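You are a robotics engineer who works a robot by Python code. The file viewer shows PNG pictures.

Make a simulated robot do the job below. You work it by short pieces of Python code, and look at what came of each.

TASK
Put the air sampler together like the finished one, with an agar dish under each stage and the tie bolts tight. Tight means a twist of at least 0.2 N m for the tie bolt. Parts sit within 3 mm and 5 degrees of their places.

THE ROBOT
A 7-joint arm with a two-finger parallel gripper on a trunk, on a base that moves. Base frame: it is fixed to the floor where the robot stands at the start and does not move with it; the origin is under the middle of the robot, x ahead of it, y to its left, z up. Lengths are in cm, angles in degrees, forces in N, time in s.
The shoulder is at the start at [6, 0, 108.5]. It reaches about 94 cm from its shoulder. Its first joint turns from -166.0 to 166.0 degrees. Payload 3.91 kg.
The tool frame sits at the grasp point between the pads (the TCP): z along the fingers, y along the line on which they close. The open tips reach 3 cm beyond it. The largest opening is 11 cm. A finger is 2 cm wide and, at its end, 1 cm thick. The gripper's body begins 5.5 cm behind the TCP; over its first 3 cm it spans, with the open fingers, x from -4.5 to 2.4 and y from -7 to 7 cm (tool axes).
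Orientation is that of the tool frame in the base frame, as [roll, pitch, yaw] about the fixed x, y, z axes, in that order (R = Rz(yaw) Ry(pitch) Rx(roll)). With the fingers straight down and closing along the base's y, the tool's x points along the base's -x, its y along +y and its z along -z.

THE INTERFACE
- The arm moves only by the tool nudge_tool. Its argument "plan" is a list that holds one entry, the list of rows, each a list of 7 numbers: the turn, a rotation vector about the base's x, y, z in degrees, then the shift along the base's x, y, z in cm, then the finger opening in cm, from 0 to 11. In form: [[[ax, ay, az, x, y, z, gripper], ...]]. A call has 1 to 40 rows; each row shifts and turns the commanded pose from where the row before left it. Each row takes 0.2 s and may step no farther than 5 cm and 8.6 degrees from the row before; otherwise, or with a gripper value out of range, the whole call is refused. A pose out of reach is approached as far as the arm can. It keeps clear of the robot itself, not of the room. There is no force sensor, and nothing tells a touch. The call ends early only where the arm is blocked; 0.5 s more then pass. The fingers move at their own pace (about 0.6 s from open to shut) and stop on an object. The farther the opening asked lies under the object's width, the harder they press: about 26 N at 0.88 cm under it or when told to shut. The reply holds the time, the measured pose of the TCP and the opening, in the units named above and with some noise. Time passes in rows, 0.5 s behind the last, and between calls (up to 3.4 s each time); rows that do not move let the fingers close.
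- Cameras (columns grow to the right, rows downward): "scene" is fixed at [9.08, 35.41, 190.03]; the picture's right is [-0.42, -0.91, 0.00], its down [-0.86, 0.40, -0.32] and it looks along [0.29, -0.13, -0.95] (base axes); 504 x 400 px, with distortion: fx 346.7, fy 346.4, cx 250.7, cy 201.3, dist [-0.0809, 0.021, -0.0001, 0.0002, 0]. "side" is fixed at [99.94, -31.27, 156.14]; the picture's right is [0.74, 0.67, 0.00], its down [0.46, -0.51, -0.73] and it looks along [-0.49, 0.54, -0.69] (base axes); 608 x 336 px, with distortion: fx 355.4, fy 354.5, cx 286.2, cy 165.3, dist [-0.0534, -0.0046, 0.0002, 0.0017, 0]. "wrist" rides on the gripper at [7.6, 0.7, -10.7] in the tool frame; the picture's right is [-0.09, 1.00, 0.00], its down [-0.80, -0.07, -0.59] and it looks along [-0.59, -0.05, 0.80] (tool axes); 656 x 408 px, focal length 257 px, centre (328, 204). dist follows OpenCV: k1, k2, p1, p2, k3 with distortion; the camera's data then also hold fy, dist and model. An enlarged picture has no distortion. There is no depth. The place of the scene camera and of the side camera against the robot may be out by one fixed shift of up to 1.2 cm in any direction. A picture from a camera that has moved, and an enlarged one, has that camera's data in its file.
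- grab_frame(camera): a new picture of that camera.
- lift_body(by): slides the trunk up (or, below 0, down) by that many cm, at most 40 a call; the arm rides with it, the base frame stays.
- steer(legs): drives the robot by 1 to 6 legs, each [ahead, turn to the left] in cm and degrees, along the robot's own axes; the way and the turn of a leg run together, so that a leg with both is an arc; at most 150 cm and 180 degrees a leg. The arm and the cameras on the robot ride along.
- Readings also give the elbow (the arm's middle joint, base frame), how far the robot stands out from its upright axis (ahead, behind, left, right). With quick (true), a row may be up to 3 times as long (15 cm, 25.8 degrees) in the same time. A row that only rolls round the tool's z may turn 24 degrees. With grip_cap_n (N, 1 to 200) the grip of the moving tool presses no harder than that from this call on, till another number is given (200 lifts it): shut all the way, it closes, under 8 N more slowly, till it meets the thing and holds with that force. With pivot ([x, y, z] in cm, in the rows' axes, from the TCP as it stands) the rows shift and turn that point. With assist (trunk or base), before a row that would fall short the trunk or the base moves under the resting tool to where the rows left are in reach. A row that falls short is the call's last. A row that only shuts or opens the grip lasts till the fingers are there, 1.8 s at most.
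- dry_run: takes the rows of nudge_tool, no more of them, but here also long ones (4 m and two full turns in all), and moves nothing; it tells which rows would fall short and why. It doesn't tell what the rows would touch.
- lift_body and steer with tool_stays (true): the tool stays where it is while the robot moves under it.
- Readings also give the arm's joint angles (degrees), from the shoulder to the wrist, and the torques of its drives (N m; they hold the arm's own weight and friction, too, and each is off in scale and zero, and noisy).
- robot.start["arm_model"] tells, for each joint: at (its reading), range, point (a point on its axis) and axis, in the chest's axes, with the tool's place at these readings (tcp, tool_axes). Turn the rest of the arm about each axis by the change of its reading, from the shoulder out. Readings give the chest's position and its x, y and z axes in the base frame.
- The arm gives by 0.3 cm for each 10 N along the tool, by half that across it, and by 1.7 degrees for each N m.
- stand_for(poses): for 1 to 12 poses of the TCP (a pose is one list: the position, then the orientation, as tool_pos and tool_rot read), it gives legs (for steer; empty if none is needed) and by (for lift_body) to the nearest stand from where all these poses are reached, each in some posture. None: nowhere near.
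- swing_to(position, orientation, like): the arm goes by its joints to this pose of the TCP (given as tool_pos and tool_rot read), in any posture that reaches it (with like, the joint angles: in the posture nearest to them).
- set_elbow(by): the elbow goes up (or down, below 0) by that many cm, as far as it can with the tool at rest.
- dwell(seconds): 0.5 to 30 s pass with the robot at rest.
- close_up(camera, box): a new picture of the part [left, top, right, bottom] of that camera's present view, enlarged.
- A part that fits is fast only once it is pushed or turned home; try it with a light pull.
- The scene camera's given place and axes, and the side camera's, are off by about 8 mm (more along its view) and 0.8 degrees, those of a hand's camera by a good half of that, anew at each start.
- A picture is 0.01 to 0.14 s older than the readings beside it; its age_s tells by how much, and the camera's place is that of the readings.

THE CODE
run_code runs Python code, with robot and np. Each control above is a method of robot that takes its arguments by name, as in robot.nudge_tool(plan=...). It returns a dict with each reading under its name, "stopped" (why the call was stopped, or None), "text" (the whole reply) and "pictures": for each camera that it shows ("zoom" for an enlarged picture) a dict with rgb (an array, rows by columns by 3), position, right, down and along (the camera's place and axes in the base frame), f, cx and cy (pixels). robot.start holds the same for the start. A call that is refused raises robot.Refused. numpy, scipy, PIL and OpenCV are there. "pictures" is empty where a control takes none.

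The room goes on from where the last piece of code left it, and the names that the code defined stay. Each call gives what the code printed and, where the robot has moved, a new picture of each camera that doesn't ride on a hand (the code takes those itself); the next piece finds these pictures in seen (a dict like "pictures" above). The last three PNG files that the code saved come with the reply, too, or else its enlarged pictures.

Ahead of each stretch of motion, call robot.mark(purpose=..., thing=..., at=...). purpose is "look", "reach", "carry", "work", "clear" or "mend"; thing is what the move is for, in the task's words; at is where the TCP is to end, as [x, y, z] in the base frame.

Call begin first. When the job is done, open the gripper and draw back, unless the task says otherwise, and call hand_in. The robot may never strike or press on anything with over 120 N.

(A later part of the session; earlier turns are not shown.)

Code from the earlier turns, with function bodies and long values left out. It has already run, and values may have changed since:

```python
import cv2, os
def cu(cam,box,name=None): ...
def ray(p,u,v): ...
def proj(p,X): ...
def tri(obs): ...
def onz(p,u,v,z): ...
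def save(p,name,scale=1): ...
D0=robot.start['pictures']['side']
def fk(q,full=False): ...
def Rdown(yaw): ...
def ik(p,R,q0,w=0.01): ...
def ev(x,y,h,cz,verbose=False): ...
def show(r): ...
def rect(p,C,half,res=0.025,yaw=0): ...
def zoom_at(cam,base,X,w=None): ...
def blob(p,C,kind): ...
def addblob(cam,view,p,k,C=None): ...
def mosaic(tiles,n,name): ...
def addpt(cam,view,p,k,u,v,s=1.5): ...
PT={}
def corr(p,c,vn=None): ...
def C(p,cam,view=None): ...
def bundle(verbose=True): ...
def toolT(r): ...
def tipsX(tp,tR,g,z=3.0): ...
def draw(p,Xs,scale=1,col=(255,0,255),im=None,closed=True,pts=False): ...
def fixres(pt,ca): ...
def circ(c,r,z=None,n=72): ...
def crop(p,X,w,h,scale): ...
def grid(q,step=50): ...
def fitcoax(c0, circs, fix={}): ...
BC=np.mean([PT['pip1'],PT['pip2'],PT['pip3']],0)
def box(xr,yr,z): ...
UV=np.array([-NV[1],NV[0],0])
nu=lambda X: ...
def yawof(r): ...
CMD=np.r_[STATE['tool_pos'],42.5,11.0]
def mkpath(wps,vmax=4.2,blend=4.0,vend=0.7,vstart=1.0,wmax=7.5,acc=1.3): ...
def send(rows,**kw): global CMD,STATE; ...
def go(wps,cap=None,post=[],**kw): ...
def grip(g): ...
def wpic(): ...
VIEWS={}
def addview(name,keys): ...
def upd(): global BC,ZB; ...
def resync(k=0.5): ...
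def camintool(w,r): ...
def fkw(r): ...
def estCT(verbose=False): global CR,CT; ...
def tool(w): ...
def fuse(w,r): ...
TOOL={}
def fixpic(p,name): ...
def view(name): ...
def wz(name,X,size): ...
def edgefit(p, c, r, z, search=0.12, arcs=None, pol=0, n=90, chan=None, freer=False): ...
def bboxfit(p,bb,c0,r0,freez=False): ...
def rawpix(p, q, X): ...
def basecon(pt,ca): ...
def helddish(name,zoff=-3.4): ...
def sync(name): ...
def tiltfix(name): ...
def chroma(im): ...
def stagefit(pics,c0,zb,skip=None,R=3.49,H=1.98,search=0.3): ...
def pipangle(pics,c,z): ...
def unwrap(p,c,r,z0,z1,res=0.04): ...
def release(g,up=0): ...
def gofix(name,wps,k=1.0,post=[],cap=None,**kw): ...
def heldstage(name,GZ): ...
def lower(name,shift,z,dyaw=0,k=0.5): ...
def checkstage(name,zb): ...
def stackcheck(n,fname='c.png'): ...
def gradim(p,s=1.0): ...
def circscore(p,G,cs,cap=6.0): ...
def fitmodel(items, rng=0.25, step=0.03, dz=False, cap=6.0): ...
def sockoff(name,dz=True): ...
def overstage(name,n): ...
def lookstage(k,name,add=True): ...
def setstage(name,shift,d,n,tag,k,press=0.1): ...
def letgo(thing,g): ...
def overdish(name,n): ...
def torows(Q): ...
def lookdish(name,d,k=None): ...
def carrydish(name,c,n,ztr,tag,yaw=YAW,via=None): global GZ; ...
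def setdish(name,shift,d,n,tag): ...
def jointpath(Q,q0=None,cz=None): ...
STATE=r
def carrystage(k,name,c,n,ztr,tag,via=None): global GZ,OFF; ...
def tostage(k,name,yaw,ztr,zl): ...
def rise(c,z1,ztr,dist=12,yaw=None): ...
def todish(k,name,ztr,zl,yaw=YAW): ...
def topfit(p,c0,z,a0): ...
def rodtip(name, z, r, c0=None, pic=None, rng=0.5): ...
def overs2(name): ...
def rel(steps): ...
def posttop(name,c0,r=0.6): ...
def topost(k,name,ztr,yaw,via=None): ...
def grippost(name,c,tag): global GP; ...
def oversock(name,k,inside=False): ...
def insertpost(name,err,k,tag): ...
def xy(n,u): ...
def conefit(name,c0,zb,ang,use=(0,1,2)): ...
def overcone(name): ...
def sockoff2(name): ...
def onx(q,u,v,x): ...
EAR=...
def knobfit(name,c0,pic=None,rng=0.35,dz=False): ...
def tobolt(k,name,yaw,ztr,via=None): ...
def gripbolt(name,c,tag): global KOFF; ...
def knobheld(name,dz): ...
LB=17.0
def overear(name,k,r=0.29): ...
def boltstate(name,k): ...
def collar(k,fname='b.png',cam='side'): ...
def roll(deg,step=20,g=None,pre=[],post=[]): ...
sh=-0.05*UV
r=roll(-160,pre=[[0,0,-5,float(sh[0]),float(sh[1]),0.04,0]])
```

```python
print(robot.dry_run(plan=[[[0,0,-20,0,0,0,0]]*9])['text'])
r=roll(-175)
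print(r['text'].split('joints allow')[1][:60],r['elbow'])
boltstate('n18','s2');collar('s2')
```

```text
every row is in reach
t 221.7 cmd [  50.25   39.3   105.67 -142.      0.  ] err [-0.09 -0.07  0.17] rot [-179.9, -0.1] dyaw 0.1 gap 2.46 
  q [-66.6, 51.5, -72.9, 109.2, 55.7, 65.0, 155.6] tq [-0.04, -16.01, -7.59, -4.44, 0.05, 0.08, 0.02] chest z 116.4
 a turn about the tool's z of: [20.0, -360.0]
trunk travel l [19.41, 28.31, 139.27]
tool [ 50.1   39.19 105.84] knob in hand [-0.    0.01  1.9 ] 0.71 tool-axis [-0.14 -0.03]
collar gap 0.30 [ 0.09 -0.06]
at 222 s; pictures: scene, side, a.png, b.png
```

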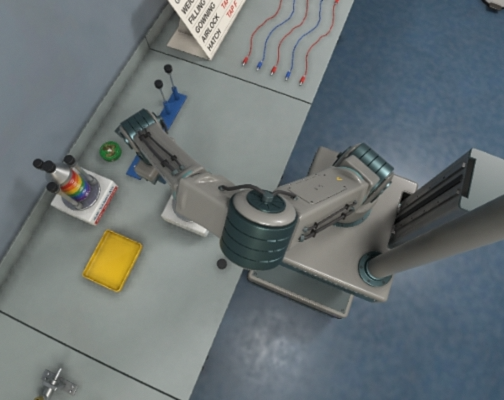

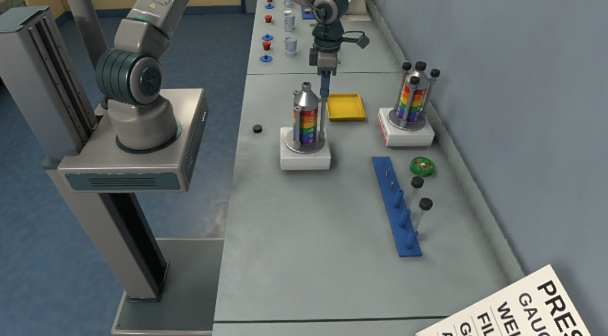

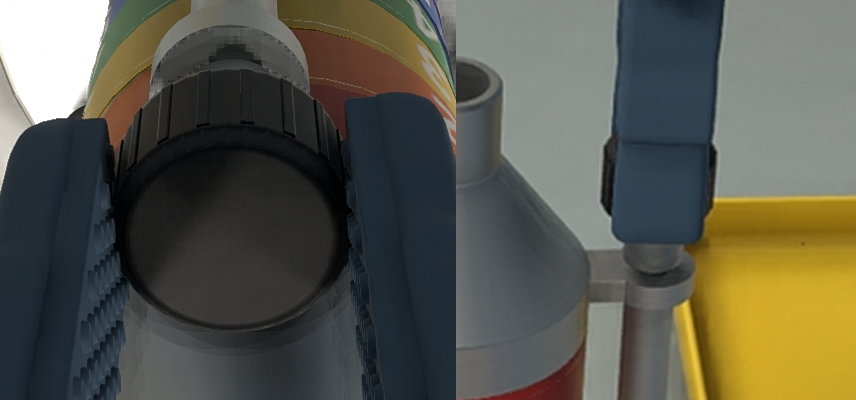

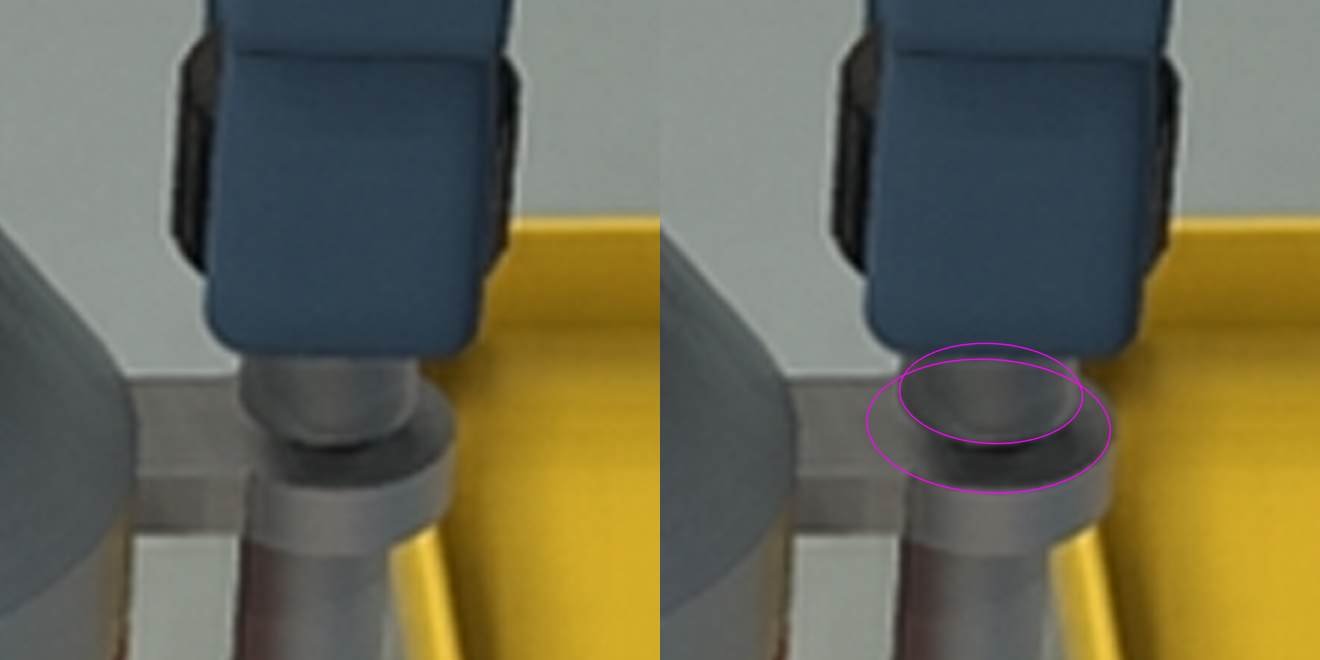

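```python
letgo('tie bolt',3.5)
view('r18');sync('r18')
def tobolt(k,name,yaw,ztr,via=None):
    t=PT[k];robot.mark(purpose='reach',thing='tie bolt',at=[t[0],t[1],t[2]+1.85])
    x,y=CMD[:2]
    wp=[[x,y,ztr]]+(via or [])+[[t[0],t[1],106.5,yaw,4.2],[t[0],t[1],t[2]+3.6,yaw,4.2]]
    kw=dict(blend=2.5,wmax=8.3,vmax=3.6)
    tt=robot.dry_run(plan=[torows(mkpath(wp+[[t[0],t[1],t[2]+1.8]],**kw))[:40]])['text'];print(tt);assert tt.startswith('every')
    gofix(LASTV(),wp,k=0.3,**kw)
    view(name);c,sc,q=knobfit(name,t);print(k,c,sc,'tool',TOOL[name][0])
    save(draw(q,[circ(c-[0,0,0.1],1.3),circ(c-[0,0,1.42],1.3)],1.5),'a.png')
    return c
LASTV=lambda:list(TOOL)[-1]
c=tobolt('b2','w19',30,111.5,via=[[*xy(69,-12),111.5,-95,3.7]])
save(cu('side',[270,70,371,140]),'b.png',2)
```

```text
t 222.2 cmd [  50.25   39.3   105.67 -142.      3.5 ] err [-0.04 -0.06  0.02] rot [-179.9, -0.1] dyaw 0.1 gap 3.47 
  q [-66.6, 51.6, -72.8, 109.3, 55.8, 64.9, 155.6] tq [0.34, -16.82, -7.9, -4.46, 0.0, 0.03, 0.0] chest z 116.39
every row is in reach
tilt fix [-0.03  0.01  0.  ]
t 228.6 cmd [ 83.81  30.92 101.23  30.     4.2 ] err [ 0.01  0.19 -0.11] rot [-179.7, 0.1] dyaw -0.1 gap 4.13 
  q [-1.0, 59.5, -29.9, 61.0, 27.8, 65.7, -14.8] tq [0.35, -26.43, -4.16, -6.97, -0.07, 0.0, -0.05] chest z 116.45
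b2 [83.8  30.92 97.63] 0.998692124303578 tool [ 83.81  31.03 101.16]
at 229 s; pictures: scene, side, a.png, b.png
```

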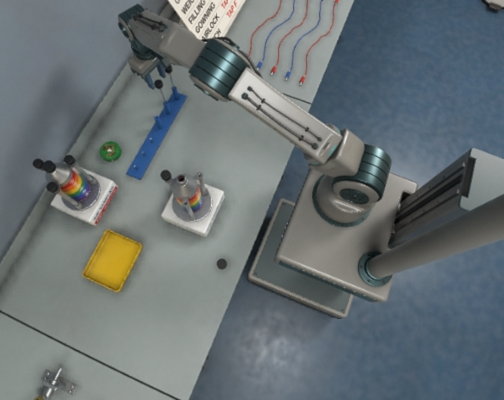

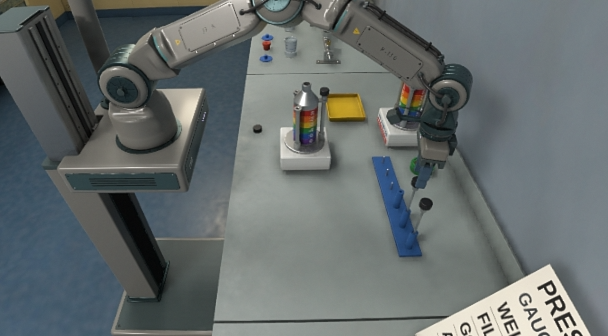

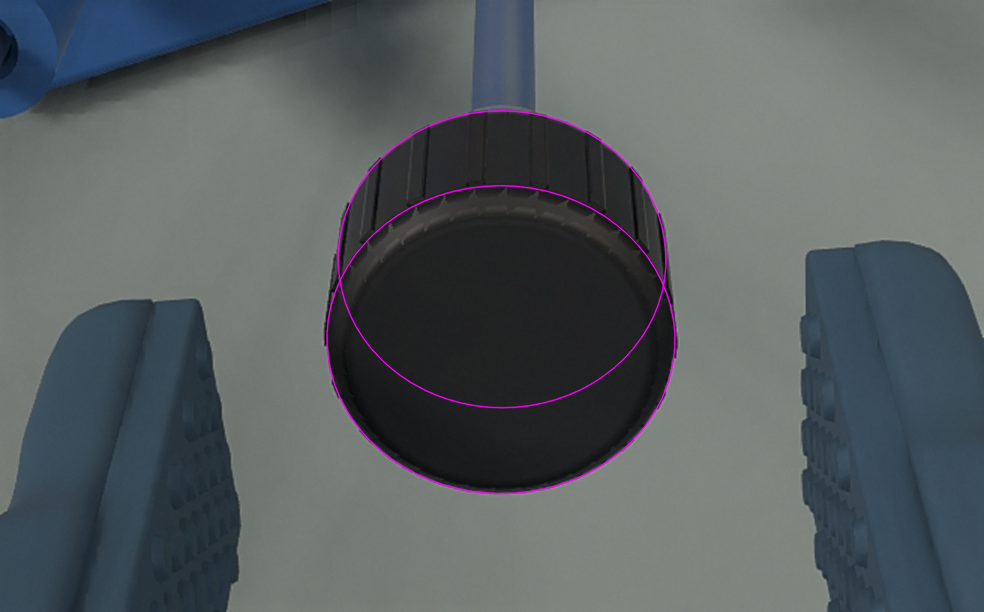

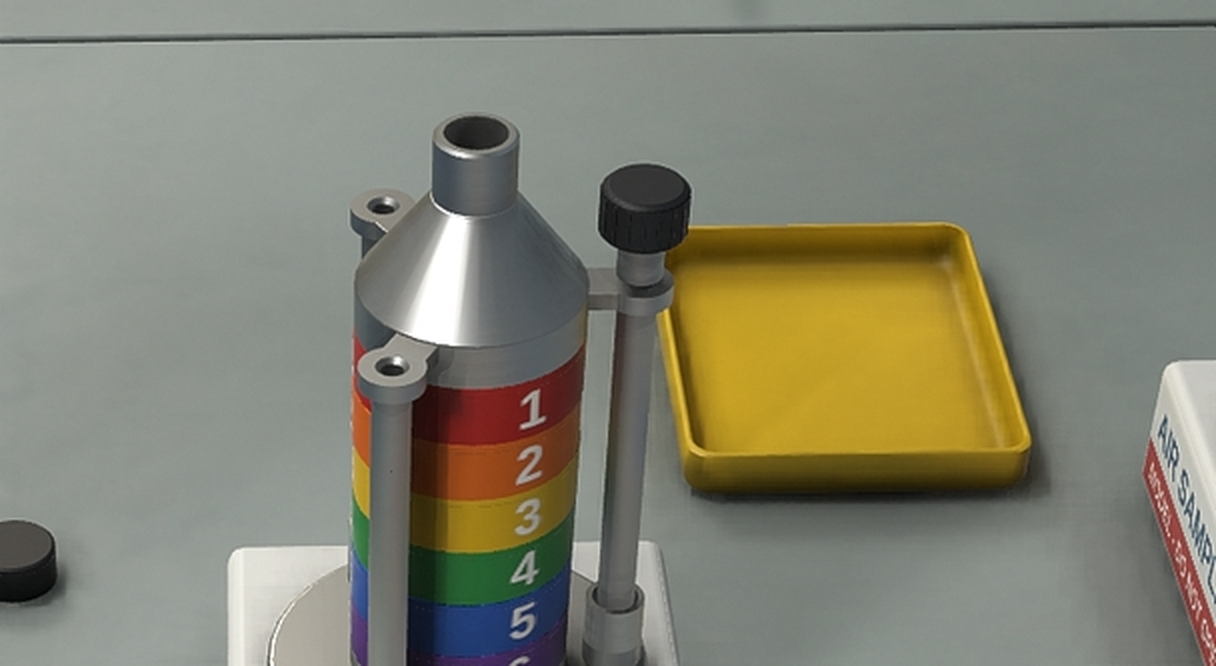

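```python
def overear(name,k,r=0.29):
    view(name);tp,tR=TOOL[name];s=EAR[k]
    q=C(wz(name,s,3),'wrist',name);a0=CMD[3]+180
    an=np.degrees(np.arctan2(*(s-BC)[1::-1]))
    e,sc=fitmodel([(q,[(s,0.96,[(an-130,an+130)]),(s,0.48,[(a0-110,a0+110)])])],rng=0.3,step=0.035,cap=4)
    so=s+np.r_[e,0]
    z=tp[2]-KOFF[2]-LB+0.1
    c,sc2,_=rodtip(name,z,r,pic=q,rng=0.25)
    print('tool',tp,'ear',e,round(sc,2),'tip',c,round(sc2,2),'in hand',tR.T@(c-tp),'tip-ear',c-so)
    qq=crop(q,s,260,220,3)
    qs=C(zoom_at('side',D0,s),'side');qs=crop(qs,s,104,132,5)
    save(np.hstack([draw(qq,[circ(so,0.96),circ(c,r)]),draw(qs,[circ(s,0.96),circ(s+c-so,r)])]),'a.png')
    return c-so
gripbolt('w19',c,'19')
e=EAR['s1'];robot.mark(purpose='carry',thing='tie bolt',at=[e[0],e[1],103.7+1.85])
x,y=CMD[:2];zh=e[2]+LB+KOFF[2]
wp=[[x,y,110],[*xy(59,-16),zh+1.6,195],[e[0],e[1],zh+1.6,215],[e[0],e[1],zh+0.4]]
kw=dict(blend=2.5,vmax=3.2,vend=0.4,vstart=0.5,wmax=8.2)
Q=mkpath(wp,**kw);tt=robot.dry_run(plan=[torows(Q)[:40]])['text'];print(len(Q),tt);assert tt.startswith('every')
gofix('g19',wp,k=0.5,**kw)
assert 2.3<STATE['finger_gap']<2.75
err=overear('h19','s1')
```

```text
tilt fix [0.06 0.09 0.  ]
t 230.0 cmd [83.8  30.92 99.48 30.    0.  ] err [ 0.06 -0.01  0.08] rot [179.9, -0.1] dyaw -0.1 gap 2.45 
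  q [-1.2, 61.3, -30.9, 61.1, 30.0, 64.9, -16.0] tq [0.43, -26.5, -4.6, -6.88, -0.08, 0.07, -0.01] chest z 116.46
knob in hand [0.05 0.01 1.85] 1.0419061784508437
34 every row is in reach
tilt fix [-0.04 -0.09 -0.  ]
t 237.0 cmd [ 47.71  30.99 119.94 215.     0.  ] err [-0.09  0.16  0.1 ] rot [-179.8, 0.1] dyaw 0.0 gap 2.43 
  q [-11.1, 4.4, 2.7, 114.2, 0.0, 61.3, -158.8] tq [-0.38, -11.66, -0.45, -7.75, -0.04, -0.01, 0.04] chest z 116.37
tool [ 47.6   31.15 120.03] ear [-0.15  0.08] 0.92 tip [ 47.58  31.21 101.28] 1.03 in hand [ 0.03 -0.   18.75] tip-ear [0.02 0.14 0.59]
at 237 s; pictures: scene, side, a.png
```

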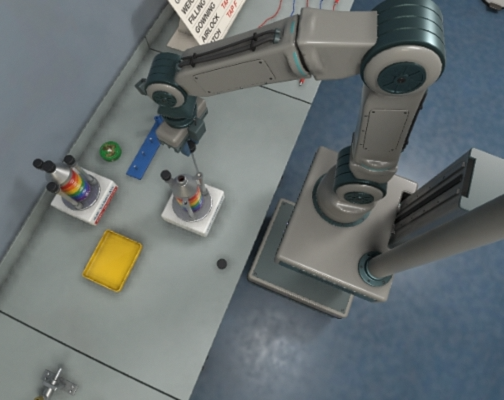

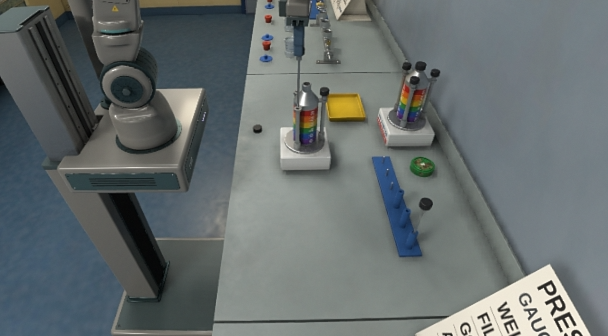

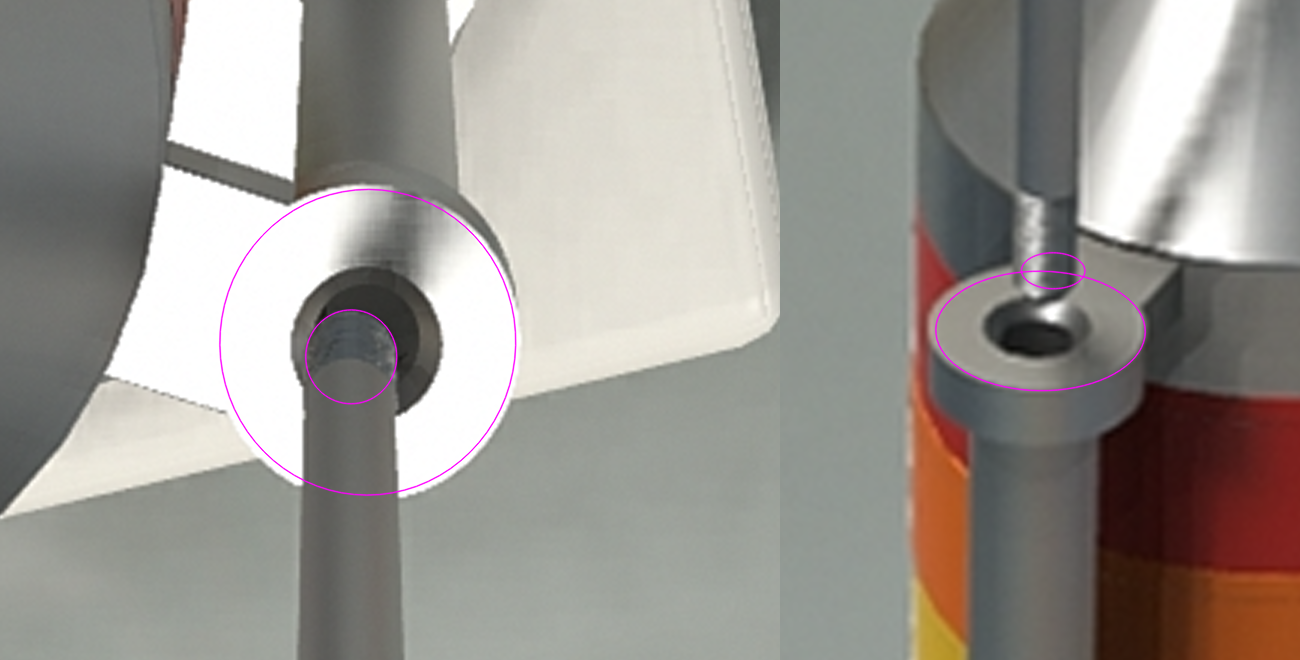

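```python
def feedbolt(name,corr,k,tag):
    sync(name)
    rel([(corr[0],corr[1],-0.15),(0,0,-0.25),(0,0,-0.35),(0,0,-0.5),(0,0,-0.55),(0,0,-0.6)])
    boltstate('i'+tag,k)
    assert TOOL['i'+tag][0][2]-CMD[2]<0.25
    c,sc,q=knobheld('i'+tag,KOFF[2]);tp,tR=TOOL['i'+tag];o=tR.T@(c-tp);assert np.linalg.norm((o-KOFF)[:2])<0.08
    sync('i'+tag);tf=tiltfix('i'+tag)*0.6
    tipoff=(tR@[0,0,LB])[:2]   # the end is in the hole: the grasp point has to come over it
    tgt=CMD[:2]+0.8*tipoff;print('tilt',tf,'shift',tgt-CMD[:2])
    zc=103.96+KOFF[2]
    Q=mkpath([[*tgt,112],[*tgt,zc+0.25]],vmax=1.4,vend=0.4,vstart=0.6)
    rows=torows(Q)
    for i in range(4):rows[i][0]+=tf[0]/4;rows[i][1]+=tf[1]/4
    send(rows+[[0,0,0,0,0,-0.22,0],[0,0,0,0,0,-0.18,0]])
    boltstate('j'+tag,k);collar(k)
feedbolt('h19',(-0.005,-0.115),'s1','19')
```

```text
t 238.4 cmd [ 47.6   31.04 117.63 215.     0.  ] err [ 0.08 -0.19 -0.01] rot [-179.8, 0.1] dyaw 0.0 gap 2.43 
  q [-10.9, 5.8, 2.7, 116.8, -0.1, 57.4, -158.9] tq [0.56, -12.44, -0.84, -7.66, 0.0, -0.02, 0.0] chest z 116.37
tool [ 47.66  30.93 117.66] knob in hand [0.26 0.02 1.85] 0.57 tool-axis [-0.03 -0.03]
Traceback (most recent call last):
  File "code96", line 17, in <module>
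    feedbolt('h19',(-0.005,-0.115),'s1','19')
    ~~~~~~~~^^^^^^^^^^^^^^^^^^^^^^^^^^^^^^^^^
  File "code96", line 7, in feedbolt
    c,sc,q=knobheld('i'+tag,KOFF[2]);tp,tR=TOOL['i'+tag];o=tR.T@(c-tp);assert np.linalg.norm((o-KOFF)[:2])<0.08
                                                                              ^^^^^^^^^^^^^^^^^^^^^^^^^^^^^^^^^
AssertionError
at 238 s; pictures: scene, side, a.png
```

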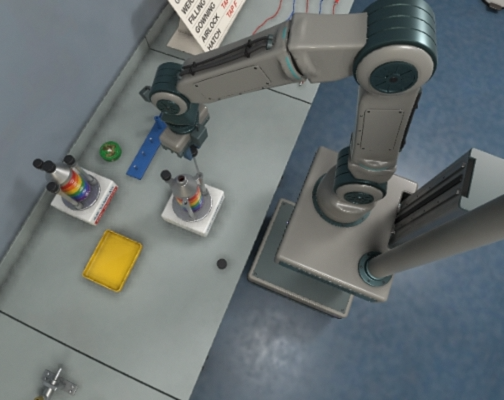

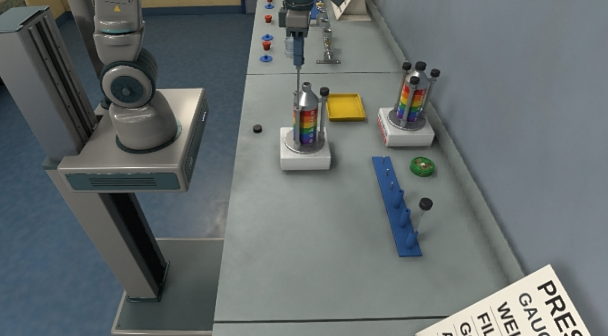

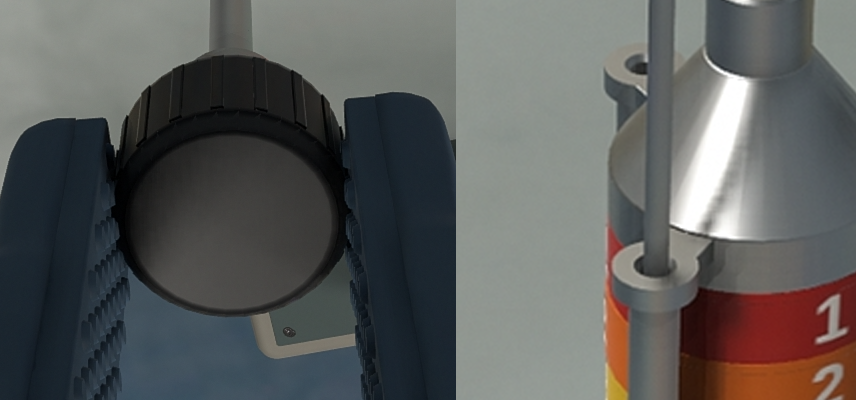

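```python
tl=[]
for n in('g18','n18','g19','h19','i19'):
    w=np.asarray(VIEWS[n][0]['rgb']).astype(np.uint8)[140:215,295:365]
    t=cv2.resize(np.clip(w*1.6,0,255).astype(np.uint8),None,fx=3.7,fy=3.7,interpolation=cv2.INTER_CUBIC)
    for yy in(60,220):cv2.line(t,(0,yy),(300,yy),(255,0,255),1)
    tl.append(t)
save(np.hstack(tl),'a.png')
for dz in(1.85,2.0,2.15,2.3):
    c,sc,q=knobheld('i19',dz);tp,tR=TOOL['i19'];print(dz,tR.T@(c-tp),sc)
print(STATE['finger_gap'])
save(cu('side',[270,20,340,80]),'b.png',2)
```

```text
1.85 [0.26 0.02 1.85] 0.5798333506440329
2.0 [0.13 0.01 2.  ] 0.922849534524741
2.15 [0.05 0.   2.15] 1.0354888093934522
2.3 [-0.04 -0.    2.3 ] 1.0272606072979726
2.43
at 238 s; pictures: a.png, b.png
```

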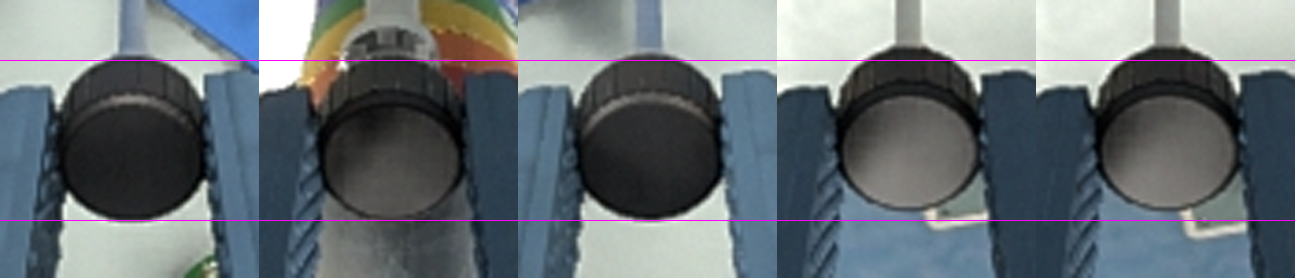

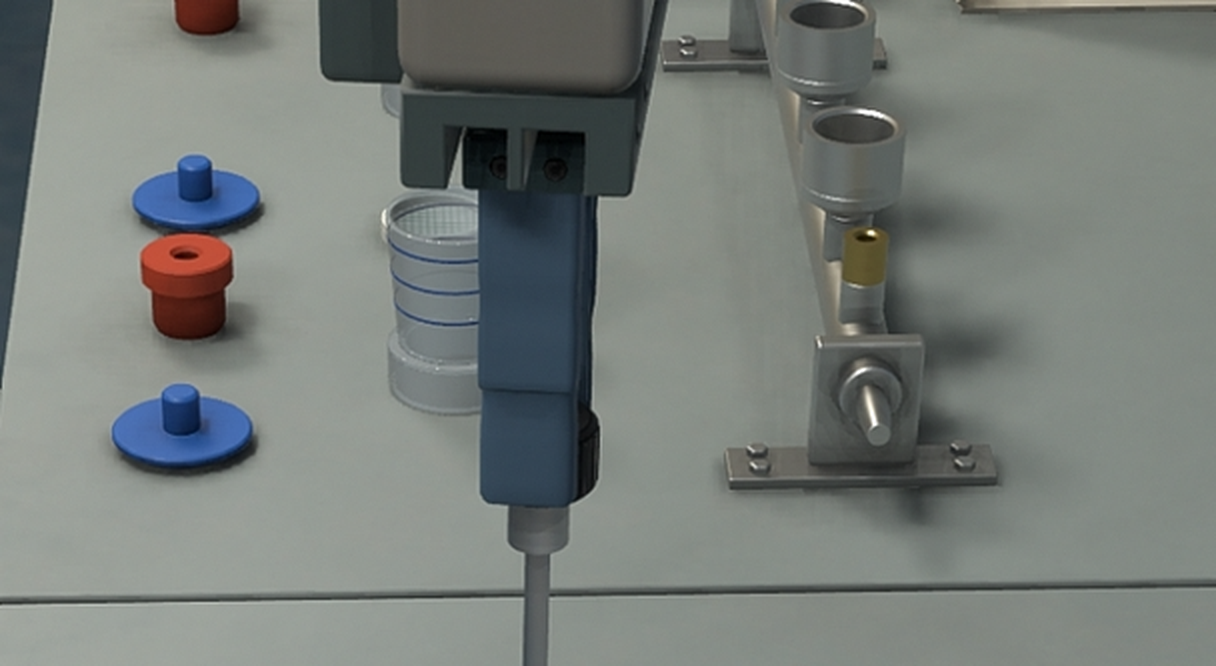

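```python
KOFF=np.array([0.05,0,2.15])
def downbolt(name,k,tag):
    tp,tR=TOOL[name];sync(name);tf=tiltfix(name)*0.6
    tipoff=(tR@[0,0,LB])[:2]
    tgt=CMD[:2]+0.8*tipoff;print('tilt',tf,'shift',tgt-CMD[:2])
    zc=103.96+KOFF[2]
    Q=mkpath([[*tgt,112],[*tgt,zc+0.25]],vmax=1.4,vend=0.4,vstart=0.6)
    rows=torows(Q)
    for i in range(4):rows[i][0]+=tf[0]/4;rows[i][1]+=tf[1]/4
    send(rows+[[0,0,0,0,0,-0.22,0],[0,0,0,0,0,-0.18,0]])
    boltstate('j'+tag,k);collar(k)
downbolt('i19','s1','19')
```

```text
tilt [-0.07 -0.06 -0.  ] shift [-0.02  0.03]
t 241.0 cmd [ 47.63  30.95 105.96 215.     0.  ] err [-0.03  0.03  0.1 ] rot [-179.8, 0.1] dyaw 0.0 gap 2.43 
  q [-10.6, 16.6, 3.3, 125.1, -1.3, 38.3, -157.7] tq [0.65, -10.93, -0.29, -4.65, 0.01, -0.2, -0.03] chest z 116.39
tool [ 47.6   30.96 106.12] knob in hand [0.04 0.01 2.15] 1.03 tool-axis [-0.09  0.  ]
collar gap 0.39 [-0.01 -0.03]
at 241 s; pictures: scene, side, a.png, b.png
```

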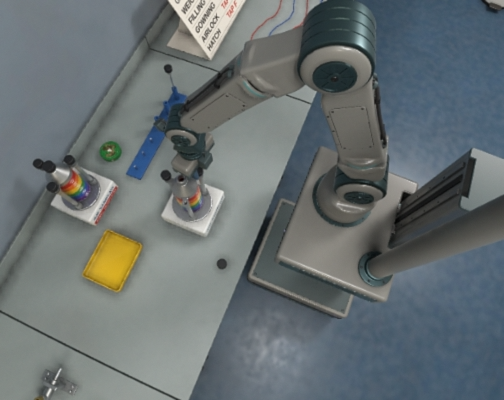

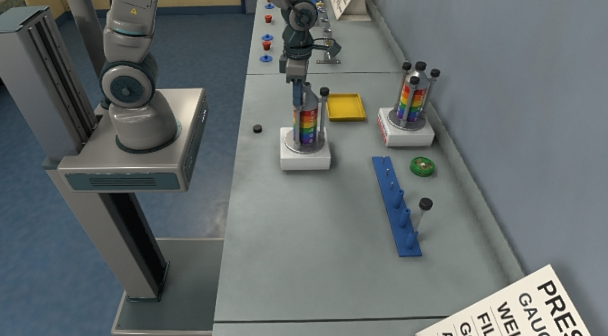

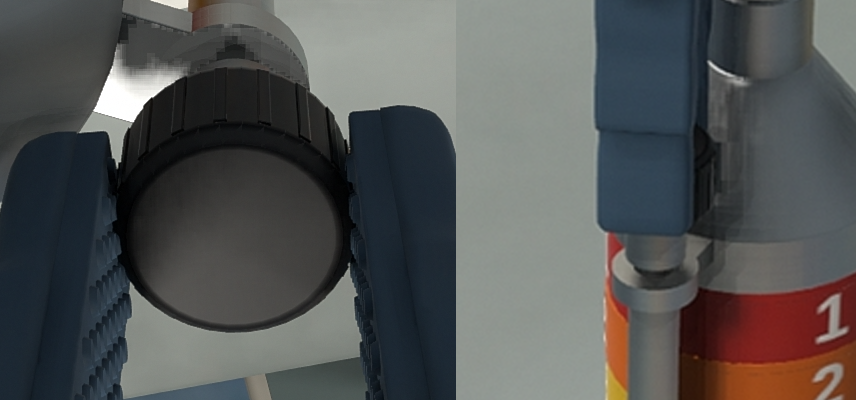

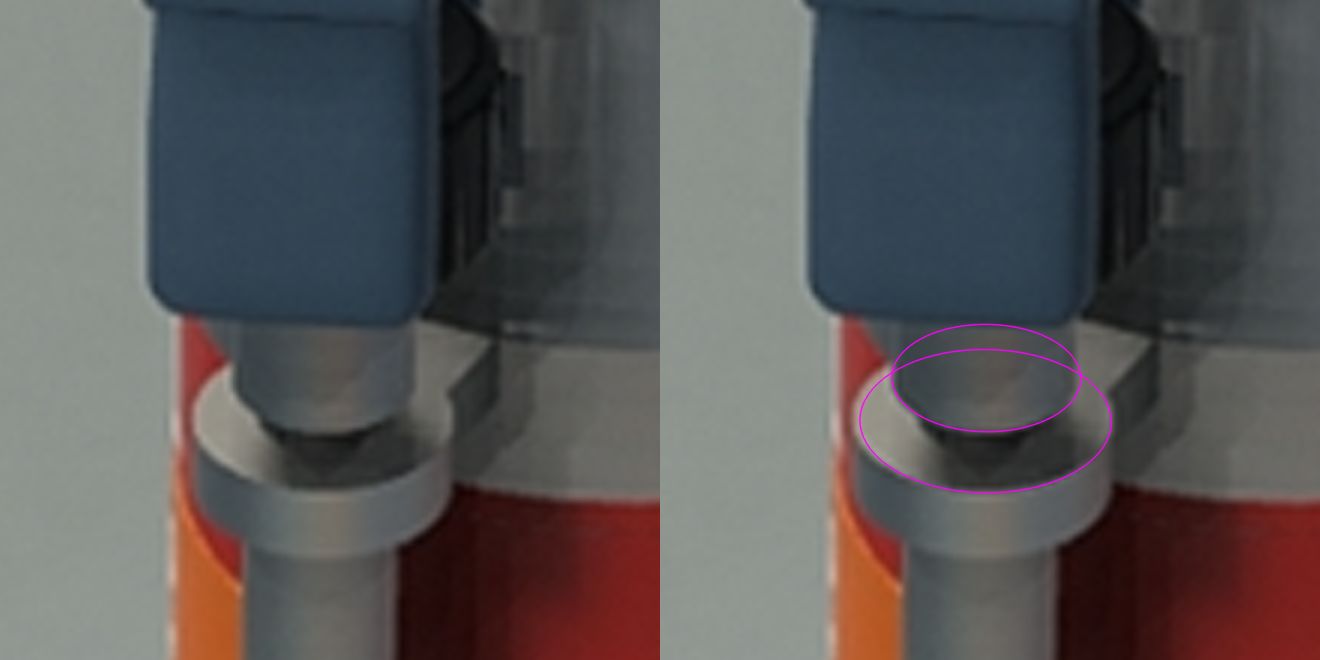

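```python
robot.mark(purpose='work',thing='tie bolt',at=[CMD[0],CMD[1],CMD[2]])
print(STATE['text'].split('joints allow')[1][:50])
tt=robot.dry_run(plan=[[[0,0,-20,0,0,0,0]]*18])['text'];print(tt);assert tt.startswith('every')
r=roll(-360)
print(r['text'].split('joints allow')[1][:50],r['elbow'])
boltstate('m19','s1');collar('s1')
```

```text
a turn about the tool's z of: [360.0, -70.0]
trun
every row is in reach
t 245.2 cmd [  47.63   30.95  105.96 -145.      0.  ] err [-0.02  0.04  0.  ] rot [179.9, 0.2] dyaw -0.1 gap 2.43 
  q [-73.1, 43.1, -77.3, 125.1, 52.4, 57.2, 152.6] tq [0.51, -12.71, -6.24, -5.53, 0.38, -0.13, 0.03] chest z 116.34
 a turn about the tool's z of: [30.0, -360.0]
trun [17.69, 24.22, 143.65]
tool [ 47.62  30.96 105.96] knob in hand [0.03 0.01 2.15] 1.03 tool-axis [-0.07  0.  ]
collar gap 0.31 [-0.02 -0.05]
at 245 s; pictures: scene, side, a.png, b.png
```

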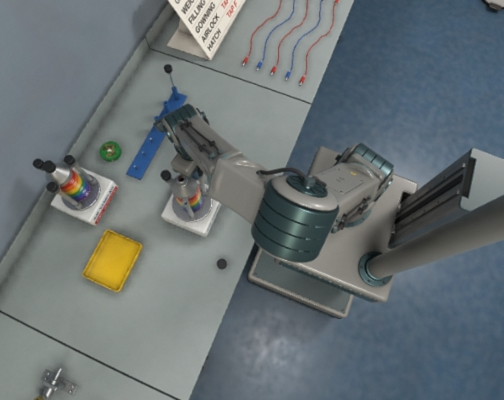

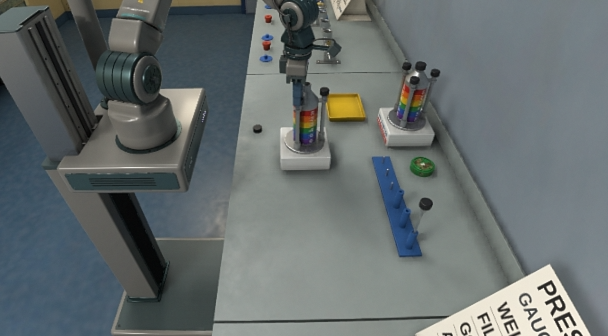

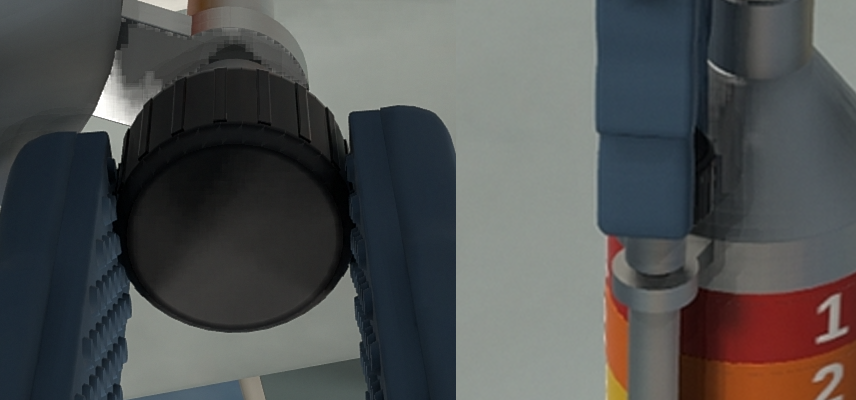

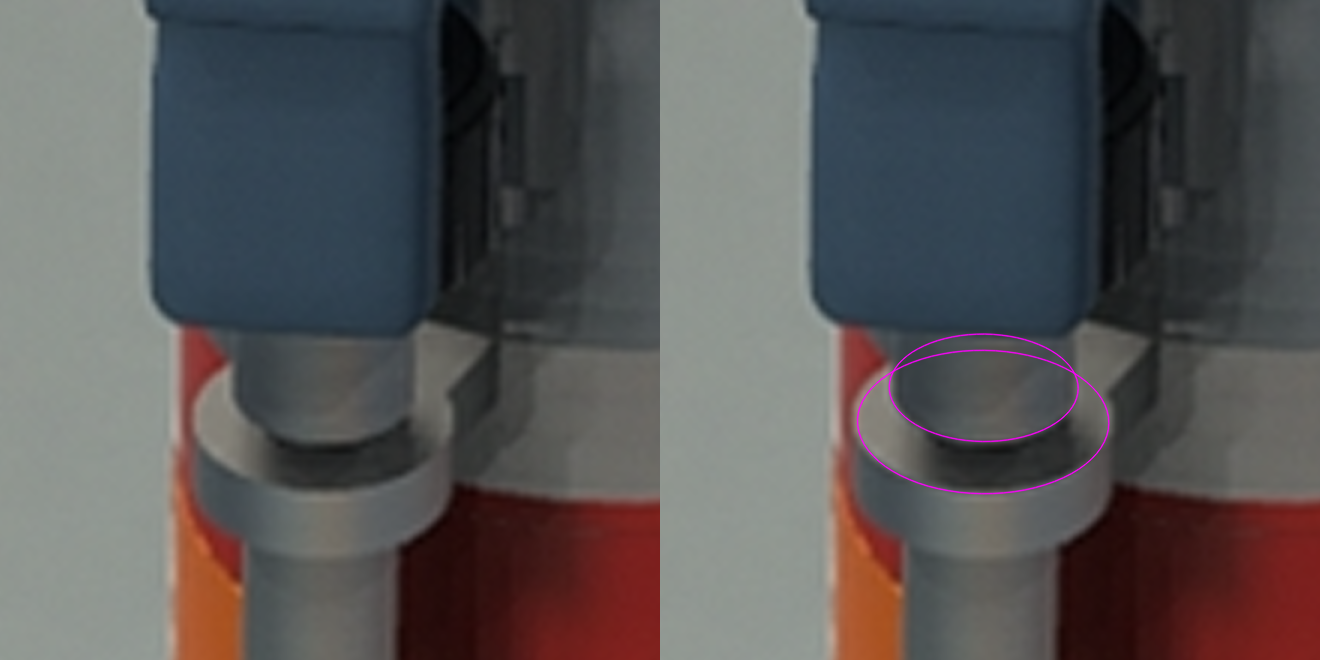

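```python
letgo('tie bolt',3.5)
view('r19')
c=tobolt('b3','w20',30,111.5,via=[[*xy(62,-17),111.5,-100,3.7]])
```

```text
t 245.7 cmd [  47.63   30.95  105.96 -145.      3.5 ] err [-0.03  0.21 -0.08] rot [179.9, 0.2] dyaw -0.2 gap 3.42 
  q [-73.0, 43.2, -77.1, 125.0, 52.6, 57.1, 152.7] tq [0.26, -13.18, -6.79, -5.11, -0.13, -0.02, -0.03] chest z 116.33
every row is in reach
tilt fix [ 0.03 -0.    0.  ]
t 252.5 cmd [ 88.23  26.15 101.23  30.     4.2 ] err [-0.06  0.09  0.01] rot [180.0, -0.2] dyaw -0.1 gap 4.17 
  q [7.6, 61.8, -25.6, 54.0, 24.1, 68.7, -17.1] tq [0.02, -27.0, -3.67, -7.24, -0.13, 0.03, -0.03] chest z 116.27
b3 [88.23 26.17 97.63] 0.9991048217468723 tool [ 88.12  26.2  101.2 ]
at 252 s; pictures: scene, side, a.png
```

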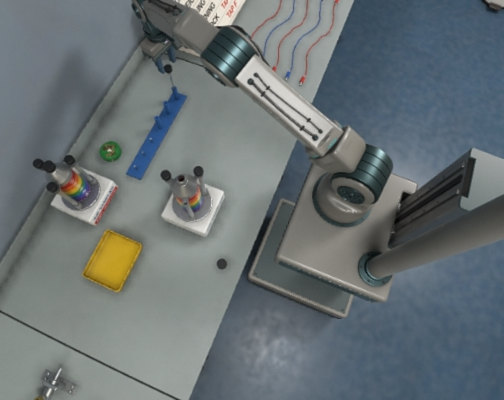

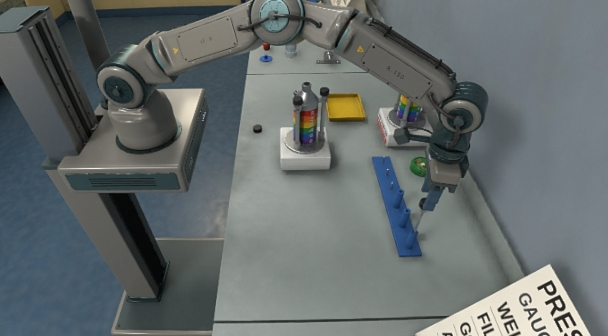

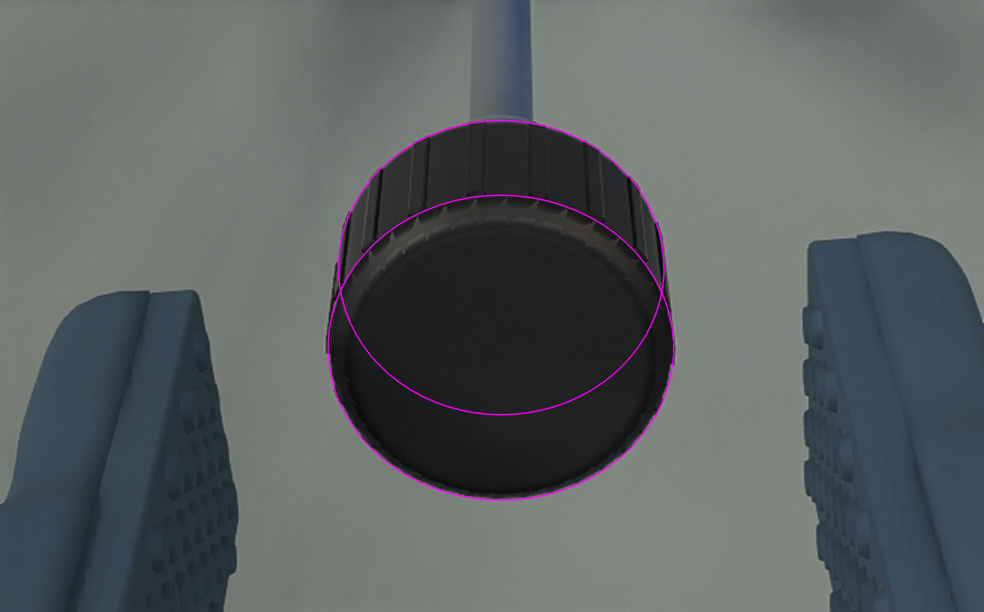

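```python
gripbolt('w20',c,'20')
e=EAR['s3'];robot.mark(purpose='carry',thing='tie bolt',at=[e[0],e[1],103.7+1.85])
sync('g20');x,y=CMD[:2];zh=e[2]+LB+KOFF[2]
lift=[0.4,0.7,1.0,1.2,1.3,1.4,1.5]
save_cmd=CMD.copy();CMD[2]+=sum(lift)
wp=[[x,y,110.5],[*xy(62,-13),zh+7.3,185],[e[0],e[1],zh+7.0,215],[e[0],e[1],zh+0.55]]
kw=dict(blend=2.5,vmax=3.2,vend=0.4,vstart=1.6,wmax=8.2)
rows=[[0,0,0,0,0,d_,0] for d_ in lift]+torows(mkpath(wp,**kw));CMD=save_cmd
print(len(rows))
Qs=np.cumsum(np.array(rows)[:,2:6],0)
tt=robot.dry_run(plan=[rows[:40]])['text'];print(tt);assert tt.startswith('every')
if len(rows)>40:  # split where the hand is slow anyway
    send(rows[:7]);send(rows[7:])
else: send(rows)
assert 2.3<STATE['finger_gap']<2.75
view('h20');tp,tR=TOOL['h20']
for dz in(KOFF[2],KOFF[2]+0.15,KOFF[2]+0.3):
    c,sc,q=knobheld('h20',dz);print(dz,tR.T@(c-tp),sc)
err=overear('h20','s3')
```

```text
tilt fix [ 0.02 -0.04  0.  ]
t 254.2 cmd [88.23 26.17 99.48 30.    0.  ] err [-0.03 -0.04 -0.09] rot [180.0, -0.2] dyaw -0.1 gap 2.44 
  q [7.9, 63.1, -25.1, 54.3, 24.3, 67.0, -17.3] tq [0.3, -26.89, -3.49, -7.37, -0.12, 0.1, 0.0] chest z 116.27
knob in hand [-0.03  0.01  1.73] 1.0378731094364968
41
every row is in reach
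t 256.0 cmd [ 88.2   26.08 106.87  30.     0.  ] err [-0.03 -0.07  0.13] rot [180.0, -0.2] dyaw -0.1 gap 2.44 
  q [7.4, 58.6, -27.7, 51.1, 24.3, 74.9, -16.8] tq [0.5, -26.05, -3.54, -7.64, -0.11, 0.05, -0.03] chest z 116.3
t 263.1 cmd [ 41.77  37.29 119.97 215.     0.  ] err [ 0.03 -0.2   0.02] rot [-179.9, 0.3] dyaw -0.1 gap 2.44 
  q [-13.9, 8.5, 12.2, 109.3, -1.8, 62.5, -145.5] tq [0.3, -12.97, -0.38, -7.75, -0.12, 0.0, 0.0] chest z 116.32
1.734945916517743 [-0.03  0.01  1.74] 1.0246912449047965
1.884945916517743 [-0.12  0.    1.89] 1.0365573413072338
2.034945916517743 [-0.21  0.    2.04] 0.9915177774200106
tool [ 41.81  37.27 119.98] ear [-0.02  0.11] 0.93 tip [ 41.64  37.19 101.35] 1.03 in hand [-0.11 -0.   18.64] tip-ear [-0.1  -0.22  0.66]
at 263 s; pictures: scene, side, a.png
```

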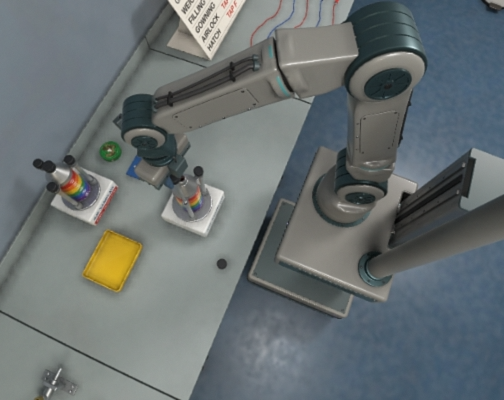

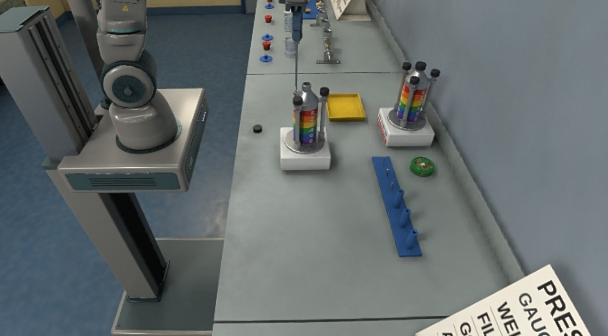

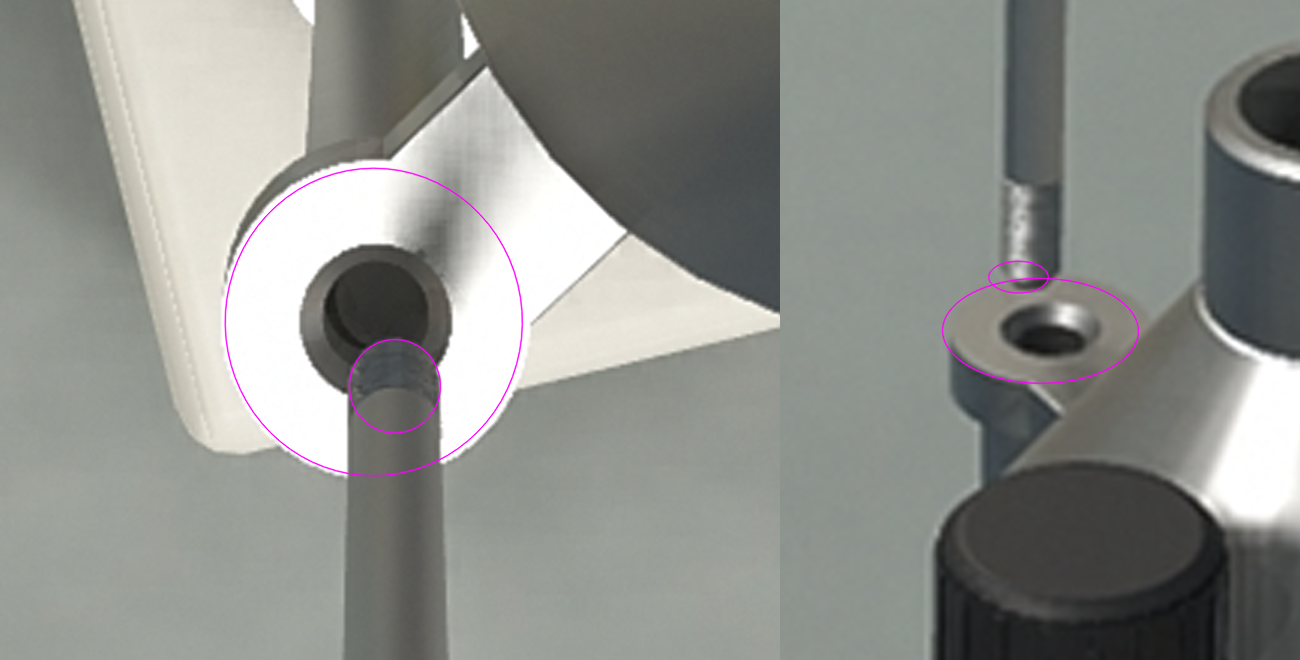

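```python
KOFF=np.array([-0.06,0.0,1.8])
sync('h20')
rel([(0.06,0.13,-0.12),(0.03,0.06,-0.15),(0,0,-0.2),(0,0,-0.35),(0,0,-0.5),(0,0,-0.55),(0,0,-0.6)])
boltstate('i20','s3')
```

```text
t 264.9 cmd [ 41.9   37.46 117.51 215.     0.  ] err [ 0.01 -0.03  0.04] rot [-179.9, 0.3] dyaw -0.1 gap 2.44 
  q [-14.0, 10.3, 12.3, 111.5, -2.3, 58.5, -145.1] tq [0.48, -13.68, -0.32, -7.73, -0.05, 0.03, 0.0] chest z 116.32
tool [ 41.88  37.45 117.48] knob in hand [-0.07  0.01  1.8 ] 1.04 tool-axis [0.07 0.15]
at 265 s; pictures: scene, side, a.png
```

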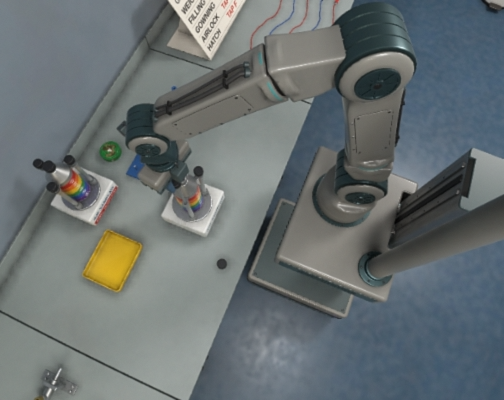

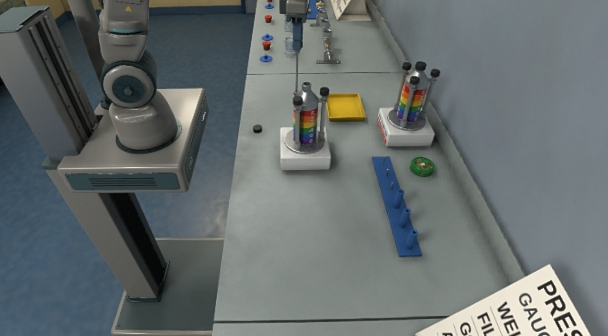

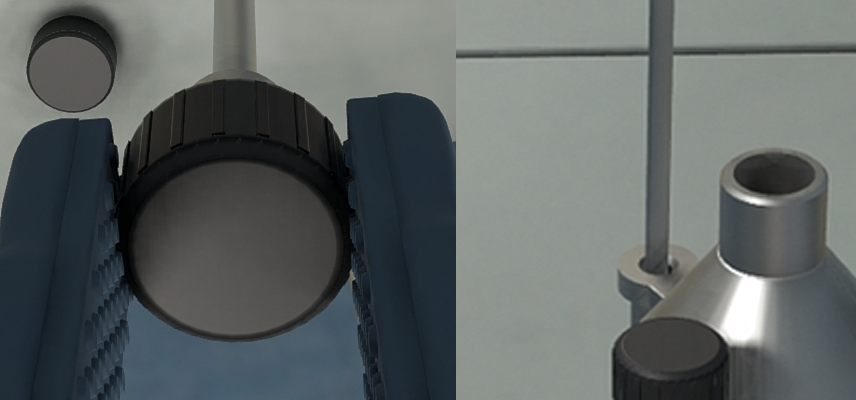

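```python
downbolt('i20','s3','20')
```

```text
tilt [ 0.   -0.14  0.  ] shift [-0.05 -0.  ]
t 267.6 cmd [ 41.83  37.44 105.61 215.     0.  ] err [-0.1  -0.1   0.15] rot [-180.0, 0.3] dyaw -0.1 gap 2.44 
  q [-17.6, 20.6, 8.7, 119.6, -4.5, 40.2, -143.1] tq [0.14, -14.63, -0.11, -6.29, -0.16, -0.42, 0.05] chest z 116.31
tool [ 41.8   37.37 105.76] knob in hand [-0.09  0.01  1.8 ] 1.04 tool-axis [-0.01  0.08]
collar gap 0.44 [ 0.12 -0.01]
at 268 s; pictures: scene, side, a.png, b.png
```

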